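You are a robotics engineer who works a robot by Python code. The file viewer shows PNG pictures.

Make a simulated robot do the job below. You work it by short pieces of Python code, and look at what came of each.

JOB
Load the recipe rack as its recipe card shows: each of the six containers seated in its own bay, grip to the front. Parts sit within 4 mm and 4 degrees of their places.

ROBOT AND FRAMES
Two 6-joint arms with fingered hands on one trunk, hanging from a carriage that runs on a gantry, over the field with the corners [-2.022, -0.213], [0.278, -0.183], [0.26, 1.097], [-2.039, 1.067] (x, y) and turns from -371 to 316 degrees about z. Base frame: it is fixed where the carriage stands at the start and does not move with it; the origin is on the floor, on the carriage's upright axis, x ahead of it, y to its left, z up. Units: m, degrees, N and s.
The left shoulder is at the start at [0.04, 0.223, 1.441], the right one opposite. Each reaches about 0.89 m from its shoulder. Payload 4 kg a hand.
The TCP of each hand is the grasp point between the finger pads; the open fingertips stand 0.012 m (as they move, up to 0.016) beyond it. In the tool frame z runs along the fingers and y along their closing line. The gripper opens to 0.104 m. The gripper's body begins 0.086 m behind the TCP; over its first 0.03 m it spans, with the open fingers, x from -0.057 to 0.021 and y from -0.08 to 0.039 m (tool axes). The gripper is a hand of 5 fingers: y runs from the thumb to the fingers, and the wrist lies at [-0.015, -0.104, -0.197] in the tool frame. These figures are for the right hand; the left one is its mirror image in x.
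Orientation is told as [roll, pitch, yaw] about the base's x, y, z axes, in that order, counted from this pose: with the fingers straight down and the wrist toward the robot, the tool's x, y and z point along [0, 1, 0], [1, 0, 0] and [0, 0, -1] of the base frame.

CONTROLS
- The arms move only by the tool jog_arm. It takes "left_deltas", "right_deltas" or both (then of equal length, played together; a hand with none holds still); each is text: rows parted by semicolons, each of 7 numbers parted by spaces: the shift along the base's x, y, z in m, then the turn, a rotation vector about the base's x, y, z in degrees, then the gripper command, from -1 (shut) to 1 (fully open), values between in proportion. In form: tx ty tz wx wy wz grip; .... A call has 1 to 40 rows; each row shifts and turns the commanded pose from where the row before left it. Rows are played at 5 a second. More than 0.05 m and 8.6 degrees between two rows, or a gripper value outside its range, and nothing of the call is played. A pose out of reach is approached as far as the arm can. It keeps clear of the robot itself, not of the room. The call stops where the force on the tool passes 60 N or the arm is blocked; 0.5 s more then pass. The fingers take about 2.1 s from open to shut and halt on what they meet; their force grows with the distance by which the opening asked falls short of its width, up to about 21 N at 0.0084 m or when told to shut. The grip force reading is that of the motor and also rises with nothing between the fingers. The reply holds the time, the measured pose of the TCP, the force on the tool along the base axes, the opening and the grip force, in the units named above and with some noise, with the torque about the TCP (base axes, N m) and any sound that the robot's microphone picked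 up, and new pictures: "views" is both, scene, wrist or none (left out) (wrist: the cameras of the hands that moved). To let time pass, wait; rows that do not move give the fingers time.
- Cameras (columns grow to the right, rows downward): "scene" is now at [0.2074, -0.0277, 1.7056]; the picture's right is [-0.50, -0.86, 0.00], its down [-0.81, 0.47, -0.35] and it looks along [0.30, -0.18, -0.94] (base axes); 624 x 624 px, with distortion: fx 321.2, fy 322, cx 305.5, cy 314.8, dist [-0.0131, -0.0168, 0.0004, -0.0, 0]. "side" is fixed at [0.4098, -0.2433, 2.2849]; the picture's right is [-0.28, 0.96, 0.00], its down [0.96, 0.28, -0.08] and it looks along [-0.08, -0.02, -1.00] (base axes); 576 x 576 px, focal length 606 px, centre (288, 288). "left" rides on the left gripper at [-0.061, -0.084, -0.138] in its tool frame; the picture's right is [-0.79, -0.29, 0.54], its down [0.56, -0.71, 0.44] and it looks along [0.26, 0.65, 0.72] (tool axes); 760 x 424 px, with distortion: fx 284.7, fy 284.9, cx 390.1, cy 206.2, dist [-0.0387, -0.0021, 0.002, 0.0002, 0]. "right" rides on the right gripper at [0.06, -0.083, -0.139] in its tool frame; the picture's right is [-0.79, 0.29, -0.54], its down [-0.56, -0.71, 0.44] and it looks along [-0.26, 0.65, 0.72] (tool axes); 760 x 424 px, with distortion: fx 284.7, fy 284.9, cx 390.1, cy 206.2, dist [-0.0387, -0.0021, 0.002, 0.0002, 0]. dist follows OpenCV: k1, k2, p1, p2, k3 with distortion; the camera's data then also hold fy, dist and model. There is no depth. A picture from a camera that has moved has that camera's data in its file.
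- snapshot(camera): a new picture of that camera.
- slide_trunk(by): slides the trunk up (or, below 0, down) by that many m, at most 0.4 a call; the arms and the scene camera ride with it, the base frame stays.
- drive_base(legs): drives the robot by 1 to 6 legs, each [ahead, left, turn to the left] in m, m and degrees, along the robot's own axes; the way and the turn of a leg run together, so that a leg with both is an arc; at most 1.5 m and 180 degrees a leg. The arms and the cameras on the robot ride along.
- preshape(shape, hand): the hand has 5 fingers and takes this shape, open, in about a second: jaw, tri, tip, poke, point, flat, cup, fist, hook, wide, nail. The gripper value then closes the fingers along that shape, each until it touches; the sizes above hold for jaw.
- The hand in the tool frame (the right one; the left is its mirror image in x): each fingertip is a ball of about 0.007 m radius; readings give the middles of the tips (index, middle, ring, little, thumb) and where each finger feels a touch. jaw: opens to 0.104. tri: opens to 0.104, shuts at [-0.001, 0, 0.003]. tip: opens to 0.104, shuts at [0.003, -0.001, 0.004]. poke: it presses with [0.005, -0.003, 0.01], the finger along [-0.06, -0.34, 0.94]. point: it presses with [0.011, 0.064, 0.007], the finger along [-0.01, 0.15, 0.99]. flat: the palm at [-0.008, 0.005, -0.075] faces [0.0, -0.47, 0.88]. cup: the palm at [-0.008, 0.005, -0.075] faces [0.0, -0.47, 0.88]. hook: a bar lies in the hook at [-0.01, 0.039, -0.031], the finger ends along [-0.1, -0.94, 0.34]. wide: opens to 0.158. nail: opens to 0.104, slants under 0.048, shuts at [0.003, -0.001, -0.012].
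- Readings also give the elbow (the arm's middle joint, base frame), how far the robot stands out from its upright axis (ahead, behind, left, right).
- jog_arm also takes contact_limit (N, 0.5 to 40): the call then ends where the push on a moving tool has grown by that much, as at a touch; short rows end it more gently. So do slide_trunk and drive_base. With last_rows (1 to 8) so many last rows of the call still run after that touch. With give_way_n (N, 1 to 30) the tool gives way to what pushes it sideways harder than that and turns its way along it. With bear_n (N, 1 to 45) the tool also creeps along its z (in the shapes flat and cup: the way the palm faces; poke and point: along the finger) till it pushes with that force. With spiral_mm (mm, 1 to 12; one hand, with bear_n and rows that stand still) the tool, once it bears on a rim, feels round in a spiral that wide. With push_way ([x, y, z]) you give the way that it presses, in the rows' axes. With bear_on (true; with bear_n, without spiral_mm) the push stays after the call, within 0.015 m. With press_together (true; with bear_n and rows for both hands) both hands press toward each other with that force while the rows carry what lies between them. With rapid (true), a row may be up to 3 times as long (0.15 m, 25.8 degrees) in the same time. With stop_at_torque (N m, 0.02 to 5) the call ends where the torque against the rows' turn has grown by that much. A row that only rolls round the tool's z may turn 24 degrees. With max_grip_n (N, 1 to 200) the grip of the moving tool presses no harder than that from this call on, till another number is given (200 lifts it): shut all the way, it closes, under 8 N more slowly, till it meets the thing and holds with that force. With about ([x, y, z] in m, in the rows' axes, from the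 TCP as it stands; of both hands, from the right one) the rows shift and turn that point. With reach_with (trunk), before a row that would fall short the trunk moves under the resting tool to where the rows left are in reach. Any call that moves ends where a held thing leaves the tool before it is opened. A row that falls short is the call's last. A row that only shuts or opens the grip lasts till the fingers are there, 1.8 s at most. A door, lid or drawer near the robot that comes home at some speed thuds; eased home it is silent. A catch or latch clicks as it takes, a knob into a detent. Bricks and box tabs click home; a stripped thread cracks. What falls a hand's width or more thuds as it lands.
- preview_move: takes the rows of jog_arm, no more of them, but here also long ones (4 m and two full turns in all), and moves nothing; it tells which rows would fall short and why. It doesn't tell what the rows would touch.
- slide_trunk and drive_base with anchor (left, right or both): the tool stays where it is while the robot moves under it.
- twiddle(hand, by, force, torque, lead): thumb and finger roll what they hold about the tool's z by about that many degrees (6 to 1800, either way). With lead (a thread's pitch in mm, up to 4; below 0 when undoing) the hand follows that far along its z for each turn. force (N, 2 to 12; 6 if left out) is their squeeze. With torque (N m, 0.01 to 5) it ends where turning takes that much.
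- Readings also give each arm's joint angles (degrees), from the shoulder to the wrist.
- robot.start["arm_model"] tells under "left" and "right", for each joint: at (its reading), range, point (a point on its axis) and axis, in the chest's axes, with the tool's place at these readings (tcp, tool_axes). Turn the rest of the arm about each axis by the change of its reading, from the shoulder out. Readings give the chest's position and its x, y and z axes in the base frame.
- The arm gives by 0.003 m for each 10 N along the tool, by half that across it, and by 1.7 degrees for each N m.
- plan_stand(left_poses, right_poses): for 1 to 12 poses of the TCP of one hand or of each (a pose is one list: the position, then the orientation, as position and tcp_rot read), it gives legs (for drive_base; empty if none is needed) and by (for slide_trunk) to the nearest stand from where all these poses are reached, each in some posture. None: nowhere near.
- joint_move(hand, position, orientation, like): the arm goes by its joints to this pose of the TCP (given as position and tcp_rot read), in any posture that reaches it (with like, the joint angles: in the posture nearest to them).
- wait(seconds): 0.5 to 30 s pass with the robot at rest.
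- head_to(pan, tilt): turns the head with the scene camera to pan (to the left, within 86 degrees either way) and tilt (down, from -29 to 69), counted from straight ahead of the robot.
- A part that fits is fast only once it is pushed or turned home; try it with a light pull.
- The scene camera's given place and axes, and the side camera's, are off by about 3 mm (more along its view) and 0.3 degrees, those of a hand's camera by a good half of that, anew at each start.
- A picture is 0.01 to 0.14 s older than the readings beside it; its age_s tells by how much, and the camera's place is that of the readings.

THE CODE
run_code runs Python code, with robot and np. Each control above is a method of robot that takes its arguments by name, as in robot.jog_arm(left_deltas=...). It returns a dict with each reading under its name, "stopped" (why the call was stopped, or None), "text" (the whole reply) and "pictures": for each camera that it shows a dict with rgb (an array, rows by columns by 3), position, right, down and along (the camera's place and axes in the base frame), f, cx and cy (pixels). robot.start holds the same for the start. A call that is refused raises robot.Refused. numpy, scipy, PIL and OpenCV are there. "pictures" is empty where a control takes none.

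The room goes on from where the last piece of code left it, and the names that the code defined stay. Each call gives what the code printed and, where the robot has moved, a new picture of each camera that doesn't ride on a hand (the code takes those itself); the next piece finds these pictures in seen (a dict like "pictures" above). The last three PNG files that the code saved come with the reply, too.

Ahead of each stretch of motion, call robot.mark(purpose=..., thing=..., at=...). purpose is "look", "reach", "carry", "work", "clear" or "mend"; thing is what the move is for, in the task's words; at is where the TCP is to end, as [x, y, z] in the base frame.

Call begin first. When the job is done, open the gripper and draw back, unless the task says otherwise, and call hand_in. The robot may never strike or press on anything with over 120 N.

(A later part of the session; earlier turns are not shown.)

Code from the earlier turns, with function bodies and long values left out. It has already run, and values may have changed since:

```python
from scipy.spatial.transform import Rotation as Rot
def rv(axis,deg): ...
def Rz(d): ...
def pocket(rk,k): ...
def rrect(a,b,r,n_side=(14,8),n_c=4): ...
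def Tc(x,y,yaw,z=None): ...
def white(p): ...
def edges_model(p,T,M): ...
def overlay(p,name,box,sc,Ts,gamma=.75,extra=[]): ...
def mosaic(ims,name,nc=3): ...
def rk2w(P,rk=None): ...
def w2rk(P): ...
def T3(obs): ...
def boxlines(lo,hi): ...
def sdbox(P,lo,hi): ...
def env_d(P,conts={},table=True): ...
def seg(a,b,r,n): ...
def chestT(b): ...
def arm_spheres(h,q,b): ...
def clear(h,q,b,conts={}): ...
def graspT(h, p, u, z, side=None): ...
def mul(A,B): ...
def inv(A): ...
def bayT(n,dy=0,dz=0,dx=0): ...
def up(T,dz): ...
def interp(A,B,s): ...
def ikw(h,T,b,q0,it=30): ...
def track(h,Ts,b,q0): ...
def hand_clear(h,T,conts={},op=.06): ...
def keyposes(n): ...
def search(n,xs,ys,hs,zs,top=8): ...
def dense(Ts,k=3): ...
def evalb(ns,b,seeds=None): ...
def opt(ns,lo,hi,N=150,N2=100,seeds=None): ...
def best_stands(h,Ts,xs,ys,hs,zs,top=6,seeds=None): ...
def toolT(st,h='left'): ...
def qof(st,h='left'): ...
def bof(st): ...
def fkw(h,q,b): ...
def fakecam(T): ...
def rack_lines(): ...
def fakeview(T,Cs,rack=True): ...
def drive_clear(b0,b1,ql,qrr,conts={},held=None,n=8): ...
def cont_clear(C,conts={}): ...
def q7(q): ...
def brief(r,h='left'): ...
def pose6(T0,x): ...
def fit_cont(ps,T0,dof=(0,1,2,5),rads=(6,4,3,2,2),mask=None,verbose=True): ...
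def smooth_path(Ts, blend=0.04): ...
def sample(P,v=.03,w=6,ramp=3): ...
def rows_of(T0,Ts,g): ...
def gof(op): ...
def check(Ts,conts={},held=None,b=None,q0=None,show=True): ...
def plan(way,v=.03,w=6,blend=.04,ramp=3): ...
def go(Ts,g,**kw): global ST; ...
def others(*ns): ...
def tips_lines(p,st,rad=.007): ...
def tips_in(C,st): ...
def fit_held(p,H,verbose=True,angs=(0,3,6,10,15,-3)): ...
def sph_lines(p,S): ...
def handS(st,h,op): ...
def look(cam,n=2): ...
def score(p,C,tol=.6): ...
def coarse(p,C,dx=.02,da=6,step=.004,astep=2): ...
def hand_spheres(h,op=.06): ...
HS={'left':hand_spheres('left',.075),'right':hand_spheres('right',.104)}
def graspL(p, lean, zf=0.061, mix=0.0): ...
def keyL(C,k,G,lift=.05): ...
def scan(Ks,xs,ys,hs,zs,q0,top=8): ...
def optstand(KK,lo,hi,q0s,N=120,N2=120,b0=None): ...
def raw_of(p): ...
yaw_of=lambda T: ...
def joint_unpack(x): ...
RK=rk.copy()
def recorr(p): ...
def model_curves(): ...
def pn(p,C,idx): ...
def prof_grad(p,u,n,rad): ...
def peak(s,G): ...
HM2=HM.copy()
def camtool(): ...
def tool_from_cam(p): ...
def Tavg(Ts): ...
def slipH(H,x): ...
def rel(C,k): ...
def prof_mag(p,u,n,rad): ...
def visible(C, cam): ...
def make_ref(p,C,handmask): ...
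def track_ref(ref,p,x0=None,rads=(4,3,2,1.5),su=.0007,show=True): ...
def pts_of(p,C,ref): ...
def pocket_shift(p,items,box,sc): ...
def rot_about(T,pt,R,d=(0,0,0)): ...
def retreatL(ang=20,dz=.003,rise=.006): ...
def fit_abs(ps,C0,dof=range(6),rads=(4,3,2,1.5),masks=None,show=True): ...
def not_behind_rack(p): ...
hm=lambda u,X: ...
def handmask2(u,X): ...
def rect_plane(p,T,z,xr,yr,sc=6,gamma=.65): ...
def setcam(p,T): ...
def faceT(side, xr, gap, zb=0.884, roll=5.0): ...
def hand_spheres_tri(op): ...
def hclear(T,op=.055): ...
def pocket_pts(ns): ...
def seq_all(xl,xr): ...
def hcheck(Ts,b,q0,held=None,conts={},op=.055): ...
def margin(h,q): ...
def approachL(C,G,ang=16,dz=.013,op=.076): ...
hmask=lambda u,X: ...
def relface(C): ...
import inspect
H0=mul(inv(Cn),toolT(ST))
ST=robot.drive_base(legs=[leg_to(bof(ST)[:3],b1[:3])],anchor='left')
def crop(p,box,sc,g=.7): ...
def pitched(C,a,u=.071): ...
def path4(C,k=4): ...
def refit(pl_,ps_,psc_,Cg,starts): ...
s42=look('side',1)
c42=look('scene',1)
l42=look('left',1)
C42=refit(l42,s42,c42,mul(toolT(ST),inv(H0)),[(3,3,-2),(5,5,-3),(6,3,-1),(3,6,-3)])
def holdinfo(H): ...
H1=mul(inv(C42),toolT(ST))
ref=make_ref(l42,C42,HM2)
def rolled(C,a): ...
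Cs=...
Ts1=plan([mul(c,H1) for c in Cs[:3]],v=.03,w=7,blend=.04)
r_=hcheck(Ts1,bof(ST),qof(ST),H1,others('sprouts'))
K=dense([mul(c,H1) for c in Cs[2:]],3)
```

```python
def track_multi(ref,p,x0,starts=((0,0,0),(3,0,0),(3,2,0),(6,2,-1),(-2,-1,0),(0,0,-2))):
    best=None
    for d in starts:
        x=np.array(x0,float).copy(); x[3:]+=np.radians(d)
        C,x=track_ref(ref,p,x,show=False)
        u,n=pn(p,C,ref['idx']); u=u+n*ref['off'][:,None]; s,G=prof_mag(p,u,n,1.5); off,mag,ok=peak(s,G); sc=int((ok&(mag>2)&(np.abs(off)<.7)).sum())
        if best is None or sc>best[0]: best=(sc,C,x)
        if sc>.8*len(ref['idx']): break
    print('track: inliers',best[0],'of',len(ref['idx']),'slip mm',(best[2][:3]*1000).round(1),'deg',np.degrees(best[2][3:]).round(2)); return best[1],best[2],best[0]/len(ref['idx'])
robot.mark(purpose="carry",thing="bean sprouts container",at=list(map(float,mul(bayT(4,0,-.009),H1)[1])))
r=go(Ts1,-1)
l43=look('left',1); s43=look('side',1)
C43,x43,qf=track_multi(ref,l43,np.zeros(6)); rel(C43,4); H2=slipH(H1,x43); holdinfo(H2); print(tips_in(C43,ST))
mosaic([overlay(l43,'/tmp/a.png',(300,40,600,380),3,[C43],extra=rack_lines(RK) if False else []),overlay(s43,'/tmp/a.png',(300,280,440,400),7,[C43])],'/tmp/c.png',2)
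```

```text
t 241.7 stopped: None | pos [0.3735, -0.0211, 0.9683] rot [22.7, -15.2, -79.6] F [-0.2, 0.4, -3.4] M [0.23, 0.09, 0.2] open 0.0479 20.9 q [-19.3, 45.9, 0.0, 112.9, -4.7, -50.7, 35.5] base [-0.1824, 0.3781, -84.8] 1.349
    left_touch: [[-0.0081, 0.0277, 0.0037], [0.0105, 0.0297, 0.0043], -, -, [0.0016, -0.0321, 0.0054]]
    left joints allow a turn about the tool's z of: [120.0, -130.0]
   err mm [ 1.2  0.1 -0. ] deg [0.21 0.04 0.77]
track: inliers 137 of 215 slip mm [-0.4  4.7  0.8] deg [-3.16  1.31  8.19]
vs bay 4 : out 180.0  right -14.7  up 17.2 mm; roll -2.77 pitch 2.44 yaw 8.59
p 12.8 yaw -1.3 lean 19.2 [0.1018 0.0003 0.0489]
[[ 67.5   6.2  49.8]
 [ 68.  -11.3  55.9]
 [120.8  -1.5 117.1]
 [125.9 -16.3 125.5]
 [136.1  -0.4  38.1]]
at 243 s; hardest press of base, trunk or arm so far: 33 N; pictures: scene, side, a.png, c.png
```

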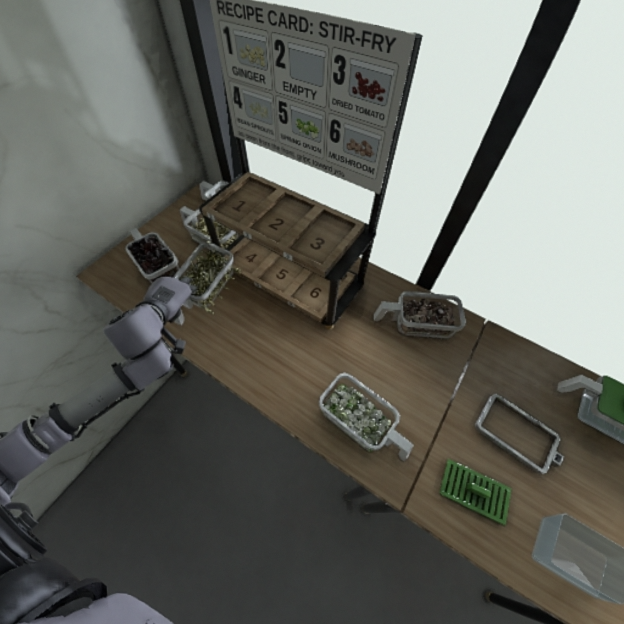

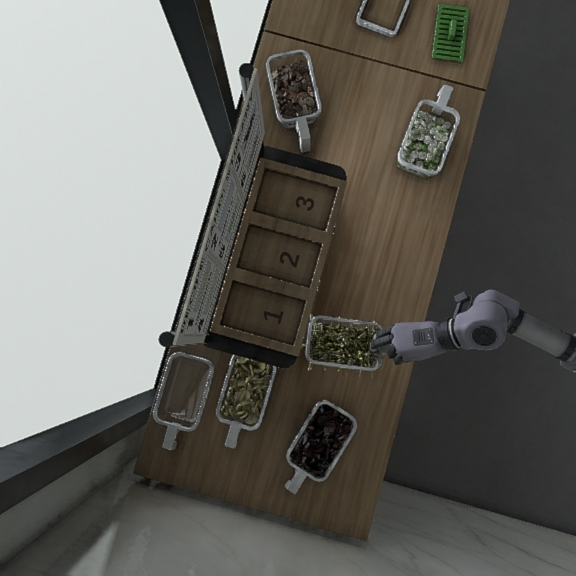

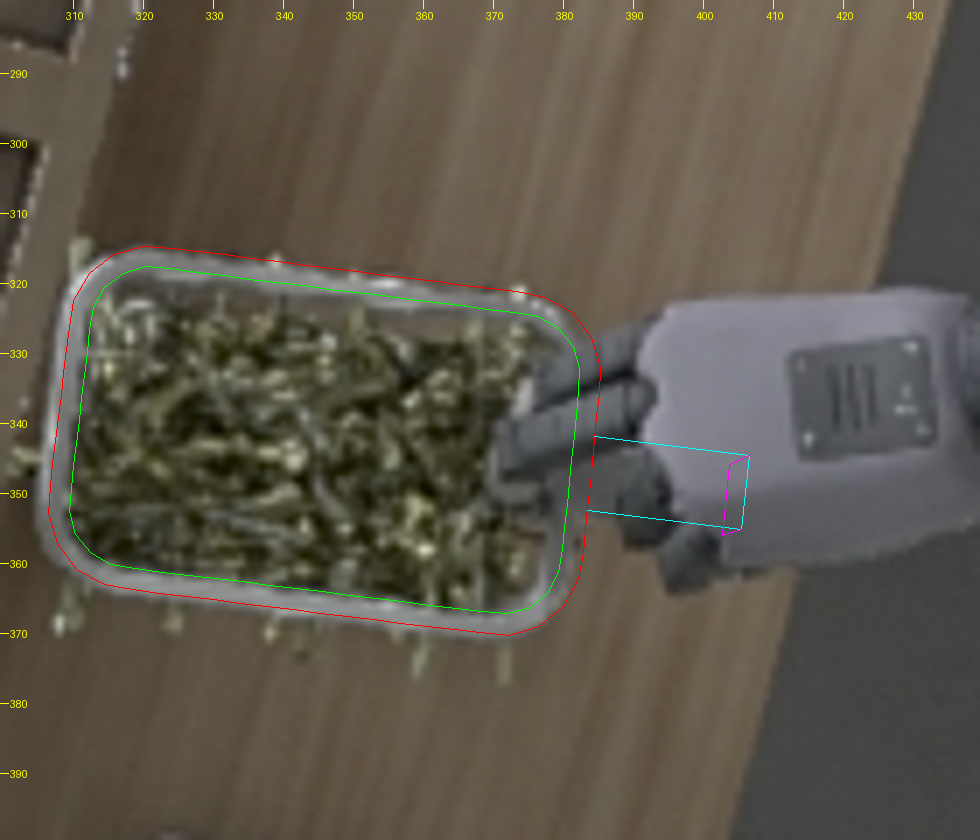

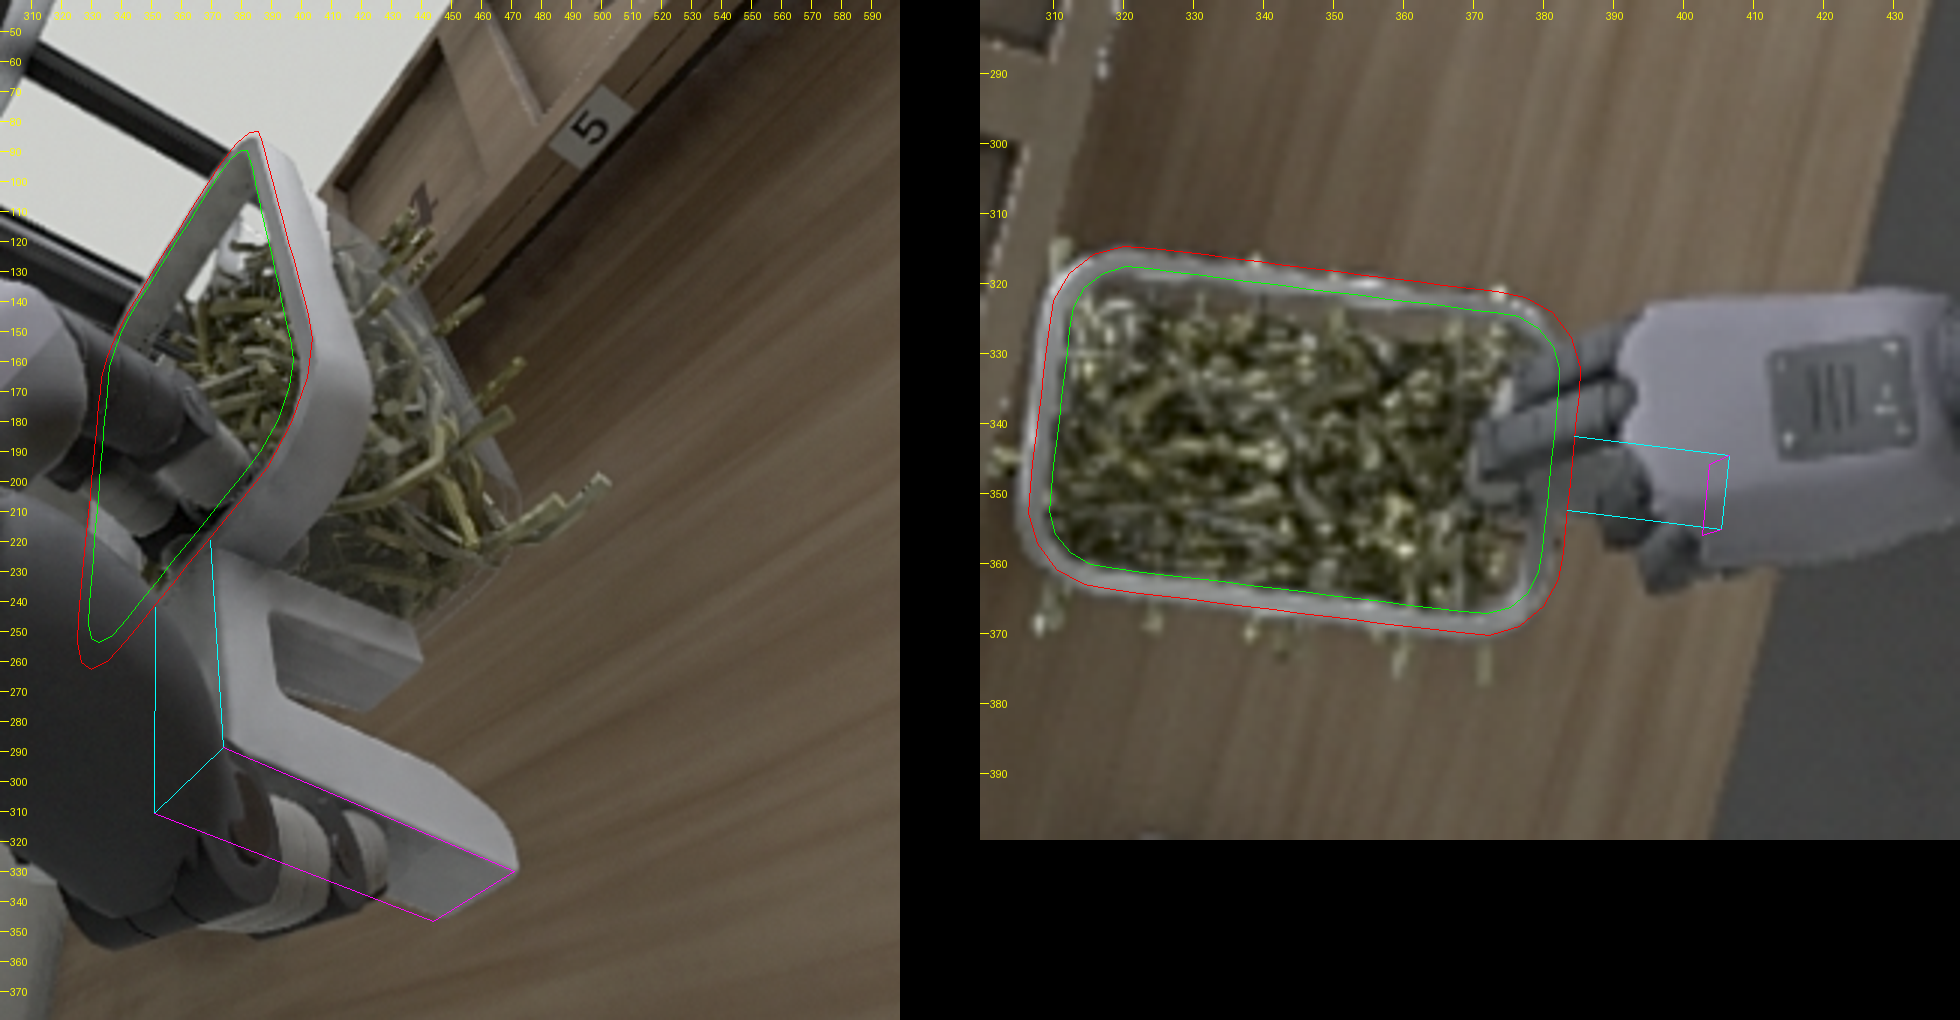

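```python
def yawed(C,a): return rot_about(C,C[0]@[.04,0,0]+C[1],Rz(a))
Cs=[yawed(pitched(bayT(4,.14,.013),1),-3),yawed(pitched(bayT(4,.09,.012),1),-4),pitched(bayT(4,.03,.010),2),pitched(bayT(4,.002,.008),2)]
Ts=plan([mul(c,H2) for c in Cs],v=.02,w=3,blend=.03)
r_=hcheck(Ts,bof(ST),qof(ST),H2,others('sprouts')); print([hclear(T) for T in Ts[-5:]])
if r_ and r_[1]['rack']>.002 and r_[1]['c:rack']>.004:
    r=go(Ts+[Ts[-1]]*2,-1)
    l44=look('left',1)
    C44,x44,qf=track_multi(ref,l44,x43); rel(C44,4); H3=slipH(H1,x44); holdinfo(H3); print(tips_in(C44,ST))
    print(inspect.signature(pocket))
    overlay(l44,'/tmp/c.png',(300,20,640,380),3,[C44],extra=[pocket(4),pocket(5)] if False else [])
```

```text
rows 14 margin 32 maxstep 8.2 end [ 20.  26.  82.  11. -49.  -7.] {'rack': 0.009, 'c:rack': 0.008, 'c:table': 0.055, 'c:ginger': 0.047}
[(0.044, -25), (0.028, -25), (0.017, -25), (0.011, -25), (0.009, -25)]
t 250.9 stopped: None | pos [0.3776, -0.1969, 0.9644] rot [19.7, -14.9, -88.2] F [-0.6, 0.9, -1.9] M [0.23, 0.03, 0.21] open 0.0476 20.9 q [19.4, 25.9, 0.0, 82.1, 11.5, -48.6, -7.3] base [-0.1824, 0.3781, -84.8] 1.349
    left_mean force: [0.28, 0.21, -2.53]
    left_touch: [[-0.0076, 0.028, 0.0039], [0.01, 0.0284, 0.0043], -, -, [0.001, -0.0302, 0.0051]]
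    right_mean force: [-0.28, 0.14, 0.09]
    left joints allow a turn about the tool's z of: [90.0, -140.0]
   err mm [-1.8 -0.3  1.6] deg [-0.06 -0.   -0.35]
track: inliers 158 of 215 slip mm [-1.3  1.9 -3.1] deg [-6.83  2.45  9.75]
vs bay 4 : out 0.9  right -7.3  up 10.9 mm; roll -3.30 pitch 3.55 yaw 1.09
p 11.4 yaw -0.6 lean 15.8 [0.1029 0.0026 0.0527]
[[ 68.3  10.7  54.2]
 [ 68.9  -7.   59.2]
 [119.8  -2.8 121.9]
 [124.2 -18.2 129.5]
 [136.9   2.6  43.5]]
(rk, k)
at 252 s; hardest press of base, trunk or arm so far: 33 N; pictures: scene, side, c.png
```

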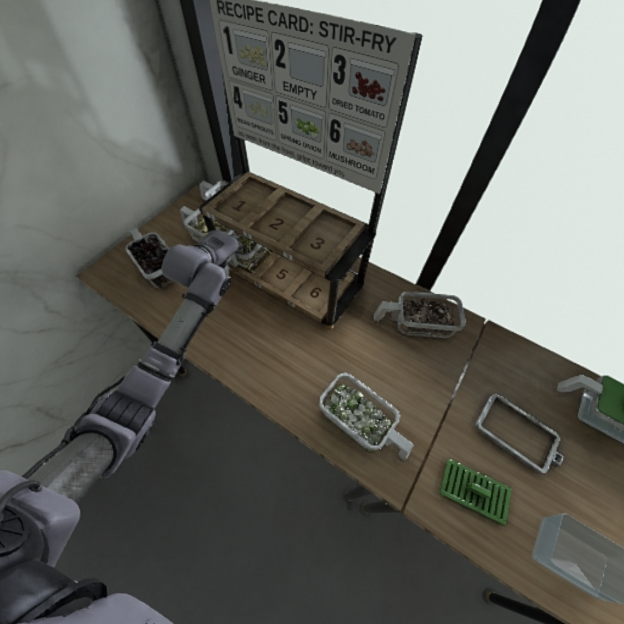

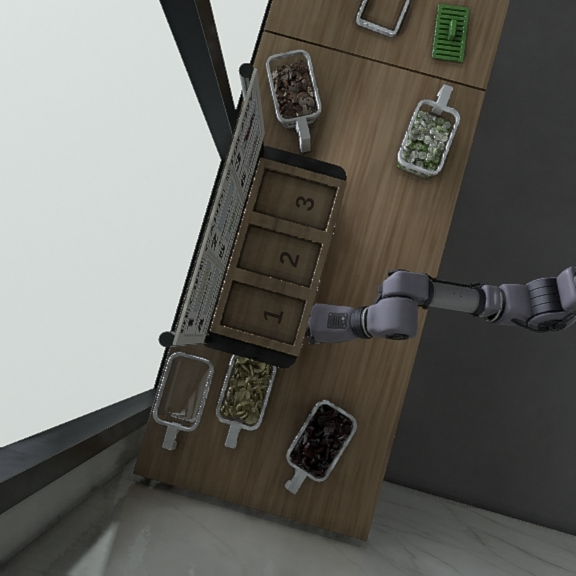

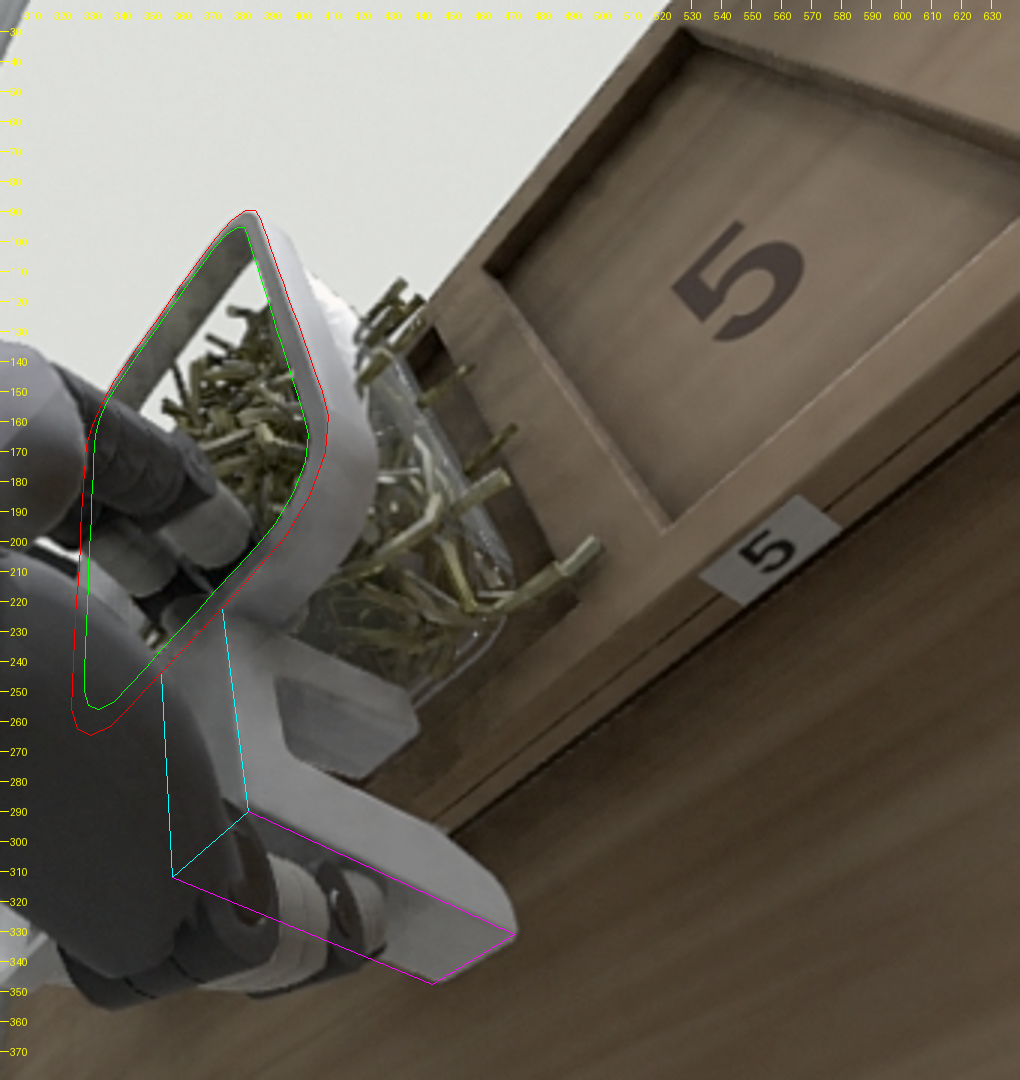

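```python
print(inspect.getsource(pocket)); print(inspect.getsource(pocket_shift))
Ca=fit_abs([l44],C44,masks=[handmask2]); rel(Ca,4)
def foot(C):
    P,N=rrect(.071,.042,.016); P=np.r_[P,P[:1]]; return np.c_[P,np.zeros(len(P))]@C[0].T+C[1]
cl=lambda P:np.r_[P,P[:1]]
print(pocket(RK,4))
```

```text
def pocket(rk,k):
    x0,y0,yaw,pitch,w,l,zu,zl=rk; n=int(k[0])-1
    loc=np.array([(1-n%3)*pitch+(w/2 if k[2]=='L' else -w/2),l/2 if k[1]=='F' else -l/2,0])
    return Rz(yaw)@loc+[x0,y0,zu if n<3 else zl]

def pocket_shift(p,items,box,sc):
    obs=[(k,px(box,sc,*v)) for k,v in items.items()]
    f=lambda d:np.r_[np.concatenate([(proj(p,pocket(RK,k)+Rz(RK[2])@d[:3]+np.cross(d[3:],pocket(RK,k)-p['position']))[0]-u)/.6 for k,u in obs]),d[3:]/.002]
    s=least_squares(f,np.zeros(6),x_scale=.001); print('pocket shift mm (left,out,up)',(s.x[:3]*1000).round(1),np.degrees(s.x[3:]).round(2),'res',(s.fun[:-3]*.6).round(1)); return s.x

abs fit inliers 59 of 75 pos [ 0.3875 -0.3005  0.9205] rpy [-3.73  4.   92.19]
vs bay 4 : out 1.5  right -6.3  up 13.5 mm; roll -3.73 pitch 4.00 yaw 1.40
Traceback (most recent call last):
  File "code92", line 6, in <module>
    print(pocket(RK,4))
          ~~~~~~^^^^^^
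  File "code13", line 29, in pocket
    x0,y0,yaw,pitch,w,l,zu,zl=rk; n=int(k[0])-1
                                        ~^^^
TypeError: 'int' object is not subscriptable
at 252 s; hardest press of base, trunk or arm so far: 33 N; pictures: none, as the robot has not moved
```

```python
def pk(n,dz=0): return np.array([pocket(RK,f'{n}{c}') for c in('FL','FR','BR','BL','FL')])+[0,0,dz]
overlay(l44,'/tmp/c.png',(380,10,660,290),4,[],extra=[pk(4),pk(5),foot(C44)])
box=(300,20,640,380)
d=pocket_shift(l44,{'5BL':(484,267),'5BR':(683,27),'5FL':(668,532),'4FR':(579,603),'4BR':(433,326)},box,3)
```

```text
pocket shift mm (left,out,up) [1.  1.3 2.5] [-0.06 -0.01 -0.02] res [-0.2  0.2  0.2 -0.   0.1 -1.4 -0.4  1.1  0.5  0.4]
at 252 s; hardest press of base, trunk or arm so far: 33 N; pictures: c.png
```

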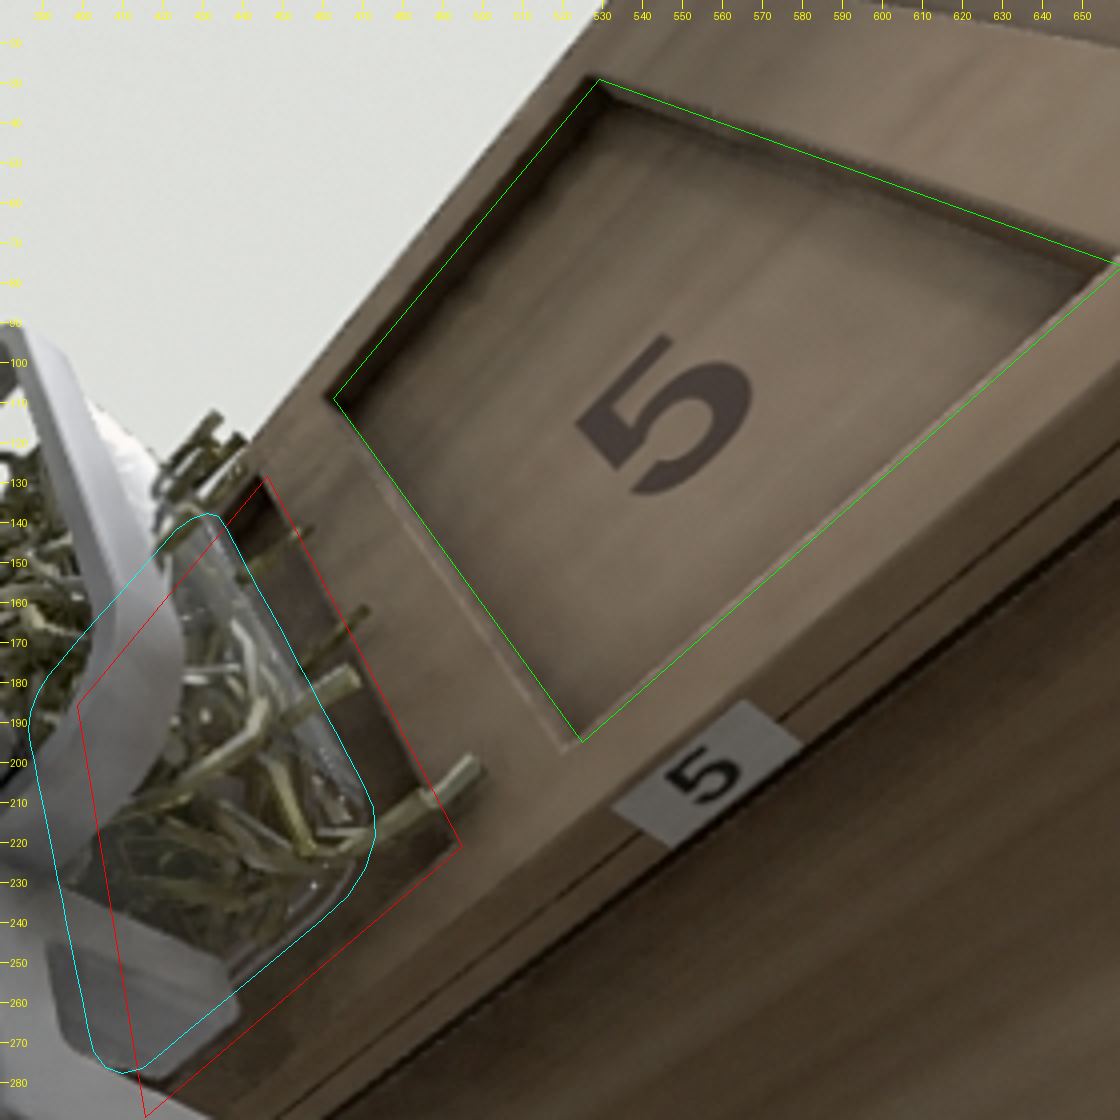

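```python
H3=mul(inv((C44[0],C44[1]-Rz(RK[2])@[0.001,0.001,0.0])),toolT(ST))
Cs=[pitched(bayT(4,0,.005),2),pitched(bayT(4,0,-.002),.5),pitched(bayT(4,0,-.014),-.5)]
Ts=plan([mul(c,H3) for c in Cs],v=.004,w=1.5,blend=.003,ramp=1)
r_=hcheck(Ts,bof(ST),qof(ST),H3,others('sprouts')); print([hclear(T)[0] for T in Ts])
if r_ and r_[1]['rack']>.002:
    r=go(Ts+[Ts[-1]]*2,-1,contact_limit=9)
    l45=look('left',1)
    C45,x45,qf=track_multi(ref,l45,x44); rel(C45,4); H4=slipH(H1,x45); holdinfo(H4); print(tips_in(C45,ST))
    overlay(l45,'/tmp/c.png',(320,40,600,380),3.5,[C45],extra=[pk(4),pk(5),foot(C45)])
```

```text
rows 8 margin 39 maxstep 2.2 end [ 23.  26.  77.  16. -52. -11.] {'rack': 0.007, 'table': 0.068, 'ginger': 0.077, 'c:rack': -0.008, 'c:table': 0.032, 'c:ginger': 0.041}
[0.008, 0.007, 0.007, 0.01, 0.011, 0.014, 0.017, 0.019]
t 258.2 stopped: stopped in row 9 (left hand): the force on the tool changed by as much as was asked; the commanded pose now lies on the row's line, as far along as the tool got | pos [0.3782, -0.1999, 0.9526] rot [16.4, -12.2, -88.8] F [1.0, 2.6, 0.1] M [0.04, 0.04, 0.15] open 0.0476 21.2 q [21.8, 26.3, 0.0, 78.9, 17.1, -50.6, -10.9] base [-0.1824, 0.378, -84.8] 1.3489
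    left_touch: [[-0.0076, 0.0266, 0.0035], [0.0106, 0.027, 0.0025], -, -, [0.0002, -0.0321, 0.0049]]
    left joints allow a turn about the tool's z of: [80.0, -130.0]
    stopped in row 9 (left hand): the force on the tool changed by as much as was asked; the commanded pose now lies on the row's line, as far along as the tool got
   err mm [1.8 0.3 6.1] deg [-1.36 -0.09 -0.16]
track: inliers 151 of 215 slip mm [-0.6  2.3 -3.3] deg [-5.7   4.78 10.39]
vs bay 4 : out -1.3  right -2.5  up -4.1 mm; roll 1.25 pitch 2.95 yaw 0.61
p 9.3 yaw 0.5 lean 17.2 [0.102  0.0023 0.053 ]
[[ 67.9  11.   54.4]
 [ 69.   -7.1  59.6]
 [116.6  -1.6 124.3]
 [120.6 -17.  132.4]
 [136.7   1.8  46.5]]
at 259 s; hardest press of base, trunk or arm so far: 33 N; pictures: scene, side, c.png
```

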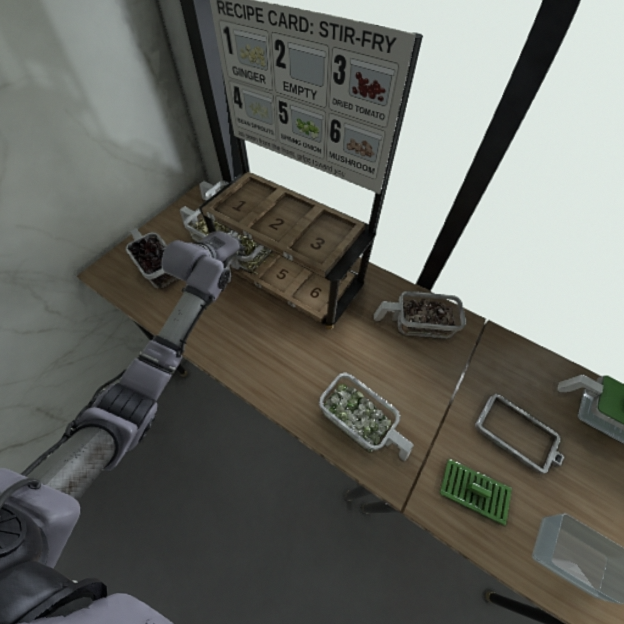

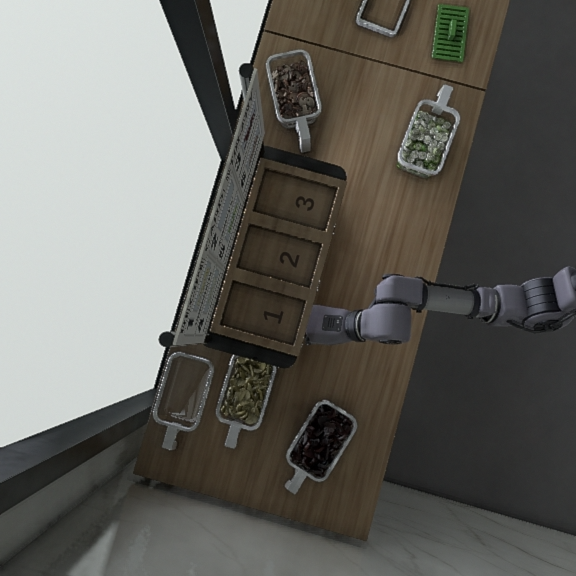

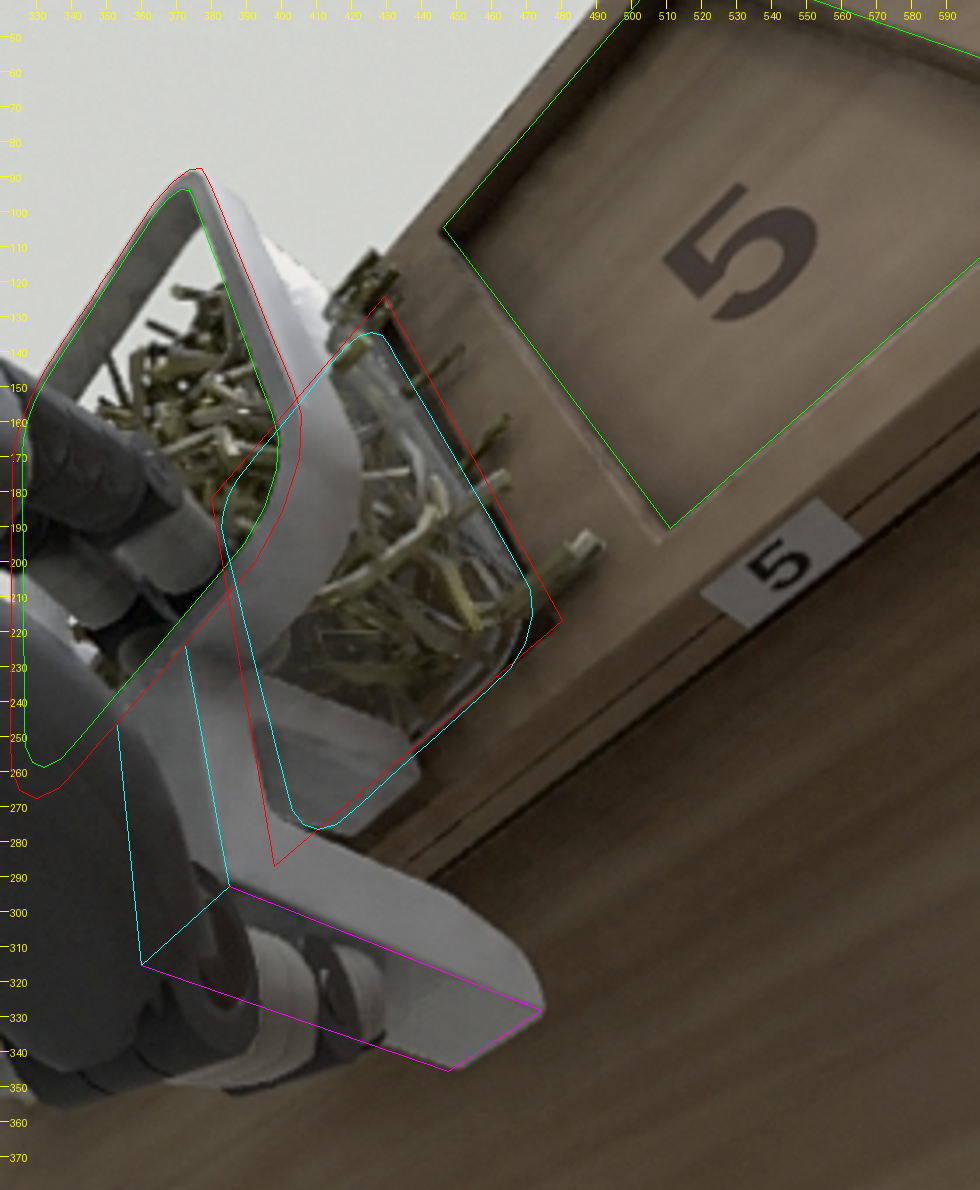

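```python
T=toolT(ST); pv=C45[0]@[.071,0,0]+C45[1]
B=rot_about(T,pv,rv(bayT(4)[0][:,1],-4.5)@rv(bayT(4)[0][:,0],-1.5),Rz(RK[2])@[-.002,.0015,0.0])
Ts=[interp(T,B,s) for s in (.2,.45,.75,1)]
r_=hcheck(Ts,bof(ST),qof(ST),H4,others('sprouts')); print([hclear(T)[0] for T in Ts])
if r_ and r_[1]['rack']>.002:
    r=go(Ts+[Ts[-1]]*3,-1,contact_limit=12)
    l46=look('left',1)
    C46,x46,qf=track_multi(ref,l46,x45); rel(C46,4); H4=slipH(H1,x46); holdinfo(H4); print(tips_in(C46,ST))
    overlay(l46,'/tmp/c.png',(320,40,600,380),3.5,[C46],extra=[pk(4),pk(5),foot(C46)])
```

```text
rows 4 margin 42 maxstep 1.6 end [ 25.  24.  77.  14. -56. -13.] {'rack': 0.007, 'table': 0.075, 'ginger': 0.078, 'c:rack': -0.009, 'c:table': 0.037, 'c:ginger': 0.046}
[0.013, 0.011, 0.009, 0.007]
t 264.9 stopped: None | pos [0.3754, -0.2016, 0.9548] rot [17.8, -7.9, -88.7] F [2.8, 5.8, 2.3] M [-0.08, 0.08, 0.19] open 0.0473 21.0 q [25.0, 24.6, 0.0, 77.2, 13.8, -56.1, -12.4] base [-0.1824, 0.3781, -84.8] 1.3498
    left_mean force: [2.12, 5.79, 1.71]
    left_touch: [[-0.008, 0.0267, 0.0033], [0.0103, 0.0268, 0.0025], -, -, [0.0005, -0.0319, 0.0046]]
    right_mean force: [0.21, 0.09, -0.29]
    left joints allow a turn about the tool's z of: [70.0, -120.0]
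   err mm [ 0.6  1.1 -0.1] deg [-0.2   0.14  0.41]
track: inliers 151 of 215 slip mm [-0.3  2.3 -3.5] deg [-2.94  6.29 10.4 ]
vs bay 4 : out 0.0  right 1.1  up -6.5 mm; roll 2.68 pitch -0.09 yaw 1.18
p 8.0 yaw 1.1 lean 20.1 [0.1016 0.0026 0.0532]
[[ 68.7  10.2  51.4]
 [ 68.6  -7.2  58.7]
 [114.9   1.3 124.1]
 [118.6 -13.6 133. ]
 [136.1   1.6  47. ]]
at 266 s; hardest press of base, trunk or arm so far: 33 N; pictures: scene, side, c.png
```

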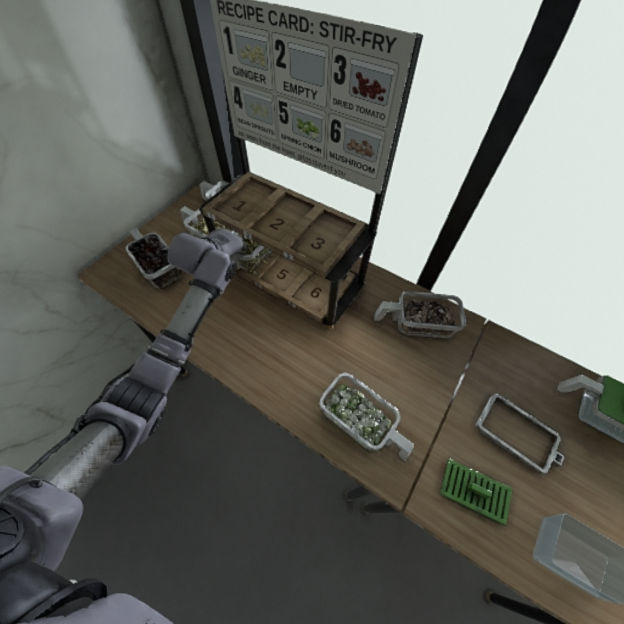

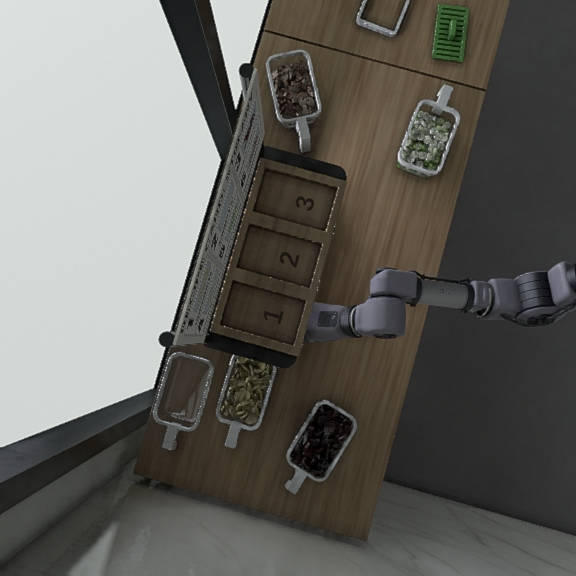

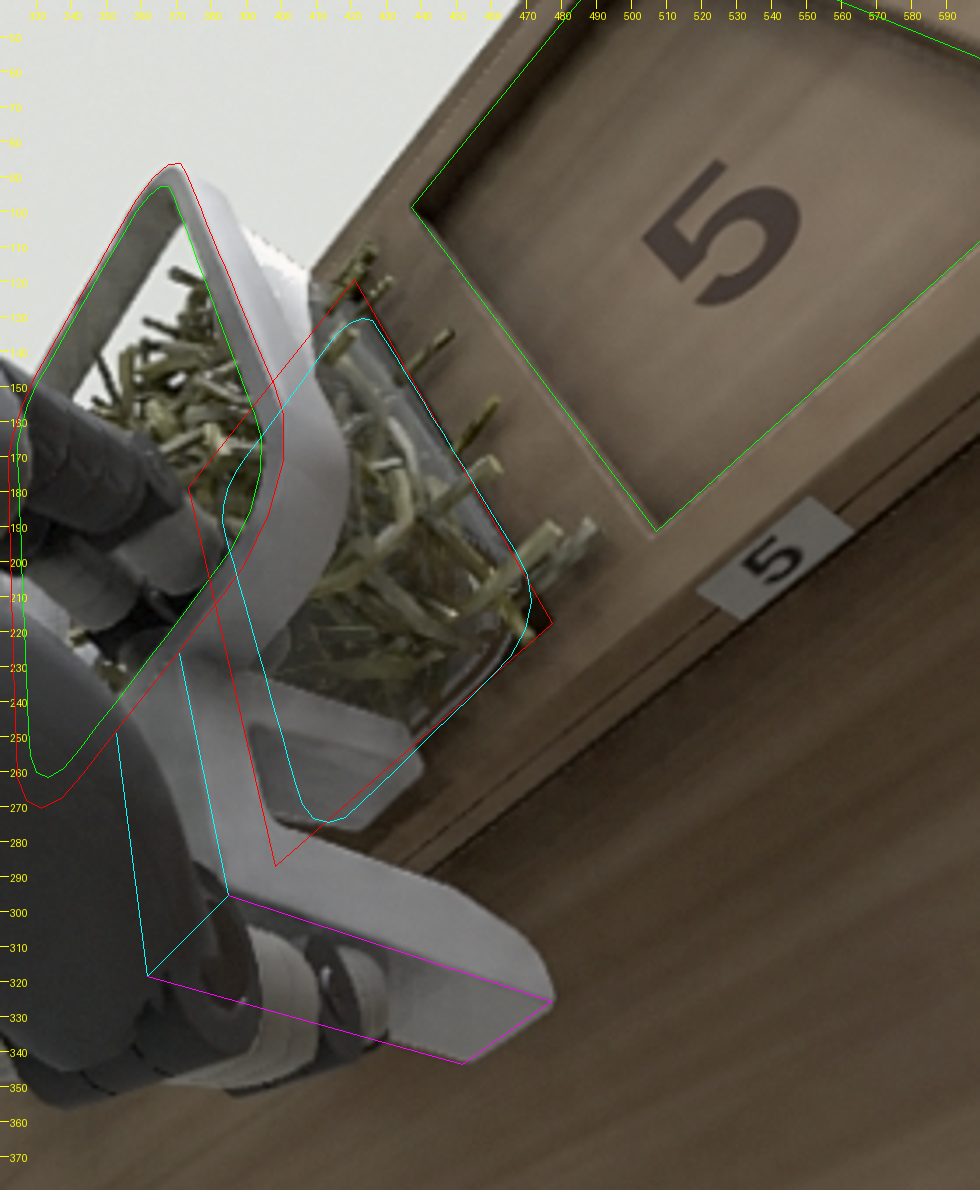

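```python
def toolC(p,lean,yaw):
    c,s=np.cos(np.radians(p)),np.sin(np.radians(p)); yt=np.array([-c,0,s]); zt=np.array([-s,0,-c]); R=np.c_[np.cross(yt,zt),yt,zt]
    return Rz(yaw)@rv([1,0,0],-lean)@R
def flat_spheres():
    S=[]
    for xk,xt,yt_,zt in [(.011,.013,.103,-.02),(-.008,-.008,.106,-.019),(-.027,-.031,.102,-.021),(-.045,-.057,.082,-.032)]:
        k=[xk,.027 if xk>-.04 else .02,-.075]
        S+=seg([xk*.6-.006,-.046,-.138],k,(.022,.016),7)+seg(k,[xt,yt_,zt],(.011,.008),8)
    S+=seg([.003,-.03,-.09],[.042,.03,-.05],(.023,.009),6)
    S+=[np.r_[-.015,-.0715,-.153,.036],np.r_[-.015,-.1046,-.197,.058],np.r_[.062,-.088,-.145,.021],np.r_[.03,-.085,-.155,.014]]
    S=np.array(S); S[:,0]*=-1; return S
Cb=bayT(4,0,-.007)
Rp=toolC(13,0,28); tipm=np.array([.008,.106,-.019])
Gp=(Rp,np.array([-.015,.045,.0727+.007])-Rp@tipm); Tp=mul(Cb,Gp)
fd=Cb[0]@Rz(28)@[1,0,0]
Tstage=(Tp[0],Tp[1]+fd*.085+[0,0,.035])
T=toolT(ST); A_,B_=retreatL(ang=24,dz=.004,rise=.008)
T0=(T[0],T[1]+Rz(RK[2])@[.0005,.0015,.0005])
Tsr=[T0,T0,T0]+sample(smooth_path([T0,A_,B_,Tstage],.02),.025,6,2)
b=bof(ST); HS['left']=hand_spheres_tri(.074); qs=track('left',Tsr,b,qof(ST))
for T_,q in zip(Tsr,qs):
    tips=np.array([[-.0095,.042,.004],[.01,.044,.004],[0,-.044,.003]])@T_[0].T+T_[1]
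    print(q.round(),{k:round(v,3) for k,v in clear('left',q,b,{'sp':C46}).items() if v<.05},(((tips-C46[1])@C46[0])*1000).round().tolist())
HS['left']=flat_spheres()
r_=check(dense([Tstage,up(Tp,.012),Tp,up(Tp,-.005)],3),{'sp':Cb},None,b,qs[-1])
print(Gp[1],(flat_spheres()[:,:3]@Gp[0].T+Gp[1])[[14,29,44,59,60,65,66,67,68]].round(3))
```

```text
[ 25.  24.  77.  14. -56. -12.] {'rack': 0.009, 'sp': -0.027} [[60.0, 11.0, 53.0], [58.0, -7.0, 60.0], [145.0, 1.0, 46.0]]
[ 25.  24.  77.  14. -56. -12.] {'rack': 0.009, 'sp': -0.027} [[60.0, 11.0, 53.0], [58.0, -7.0, 60.0], [145.0, 1.0, 46.0]]
[ 25.  24.  77.  14. -56. -12.] {'rack': 0.009, 'sp': -0.027} [[60.0, 11.0, 53.0], [58.0, -7.0, 60.0], [145.0, 1.0, 46.0]]
[ 23.  25.  79.  14. -54. -11.] {'rack': 0.009, 'sp': -0.024} [[60.0, 12.0, 56.0], [59.0, -7.0, 63.0], [145.0, 1.0, 46.0]]
[ 21.  26.  81.  14. -50.  -9.] {'rack': 0.011, 'sp': -0.019} [[61.0, 12.0, 62.0], [60.0, -6.0, 69.0], [145.0, 1.0, 46.0]]
[ 17.  27.  83.  14. -43.  -6.] {'rack': 0.011, 'sp': -0.01} [[63.0, 12.0, 70.0], [62.0, -6.0, 77.0], [145.0, 2.0, 46.0]]
[ 14.  27.  84.  13. -36.  -2.] {'rack': 0.015, 'sp': -0.003} [[65.0, 13.0, 78.0], [65.0, -5.0, 85.0], [144.0, 2.0, 46.0]]
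[ 11.  28.  85.  10. -29.   3.] {'rack': 0.021, 'sp': -0.0} [[71.0, 13.0, 87.0], [72.0, -5.0, 94.0], [147.0, 2.0, 47.0]]
[  5.  31.  90.   7. -27.   9.] {'rack': 0.024, 'sp': 0.014} [[94.0, 14.0, 93.0], [95.0, -5.0, 100.0], [169.0, 2.0, 51.0]]
[  3.  30.  95.   3. -33.  15.] {'rack': 0.03, 'sp': 0.018} [[107.0, 27.0, 93.0], [109.0, 9.0, 99.0], [183.0, 21.0, 53.0]]
[  5.  26.  97.   0. -41.  18.] {'rack': 0.03, 'sp': 0.02} [[106.0, 47.0, 89.0], [109.0, 29.0, 94.0], [184.0, 48.0, 53.0]]
[  7.  22.  99.  -3. -48.  19.] {'rack': 0.031, 'sp': 0.021} [[105.0, 67.0, 85.0], [109.0, 48.0, 89.0], [185.0, 75.0, 52.0]]
[  9.  17. 100.  -6. -55.  21.] {'rack': 0.031, 'sp': 0.026} [[105.0, 87.0, 81.0], [110.0, 68.0, 84.0], [185.0, 102.0, 52.0]]
[ 11.  13. 100.  -9. -62.  23.] {'rack': 0.031, 'sp': 0.039} [[105.0, 107.0, 76.0], [111.0, 89.0, 78.0], [185.0, 129.0, 51.0]]
[ 13.  10. 100. -11. -66.  24.] {'rack': 0.029} [[105.0, 121.0, 73.0], [112.0, 102.0, 75.0], [184.0, 147.0, 51.0]]
[ 13.   8. 100. -12. -68.  25.] {'rack': 0.028} [[105.0, 127.0, 71.0], [112.0, 109.0, 73.0], [184.0, 156.0, 52.0]]
rows 10 margin 31 maxstep 8.5 end [ 25.  10.  74. -10. -53.  26.] {'rack': 0.001, 'sp': -0.006}
[0.0687 0.0985 0.0373] [[-0.022  0.065  0.08 ]
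 [-0.015  0.045  0.08 ]
 [-0.     0.027  0.081]
 [ 0.031  0.014  0.087]
 [ 0.111  0.124  0.118]
 [ 0.033  0.127  0.093]
 [ 0.168  0.134  0.17 ]
 [ 0.205  0.154  0.206]
 [ 0.144  0.209  0.159]]
at 266 s; hardest press of base, trunk or arm so far: 33 N; pictures: none, as the robot has not moved
```

```python
Rp=toolC(20,0,28); Gp=(Rp,np.array([-.015,.045,.0727+.007])-Rp@tipm); Tp=mul(Cb,Gp)
Tstage=(Tp[0],Tp[1]+fd*.085+[0,0,.03])
Tsr=[T0,T0,T0]+sample(smooth_path([T0,A_,B_,Tstage],.02),.025,6,2)
HS['left']=hand_spheres_tri(.074); r_=check(Tsr[7:],{'sp':C46},None,b,qof(ST))
HS['left']=flat_spheres(); r2=check(dense([Tstage,up(Tp,.012),Tp,up(Tp,-.005)],3),{'sp':Cb},None,b,r_[0][-1])
robot.mark(purpose="clear",thing="bean sprouts container",at=list(map(float,Tstage[1])))
r=go(Tsr,[-1]+[gof(.074)]*(len(Tsr)-1))
l47=look('left',2); c47=look('scene',2); s47=look('side',1)
C47=fit_abs([l47,c47],C46,rads=(6,4,3,2,1.5),masks=[None,not_behind_rack(c47)]); rel(C47,4)
overlay(l47,'/tmp/c.png',(200,0,600,424),2.6,[C47],extra=[pk(4),pk(5),foot(C47)])
```

```text
rows 9 margin 21 maxstep 27.4 end [ 10.   7.  97. -18. -55.  29.] {'rack': 0.021, 'table': 0.069, 'sp': -0.001}
rows 10 margin 30 maxstep 8.2 end [ 22.  10.  72. -17. -42.  31.] {'rack': 0.018, 'sp': -0.006}
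t 270.6 stopped: None | pos [0.2438, -0.1664, 0.9565] rot [0.6, -19.7, -61.9] F [-0.2, 0.5, 1.3] M [-0.01, 0.0, 0.0] open 0.0767 0.1 q [9.8, 7.6, 0.0, 97.2, -17.2, -55.4, 28.2] base [-0.1824, 0.3781, -84.8] 1.3498
    left joints allow a turn about the tool's z of: [150.0, -140.0]
   err mm [ 0.2 -0.9  0.9] deg [ 0.53 -0.35 -0.49]
abs fit inliers 257 of 314 pos [ 0.3768 -0.295   0.9055] rpy [ 3.58 -2.27 92.89]
vs bay 4 : out 7.1  right 4.2  up -1.5 mm; roll 3.58 pitch -2.27 yaw 2.10
at 274 s; hardest press of base, trunk or arm so far: 33 N; pictures: scene, side, c.png
```

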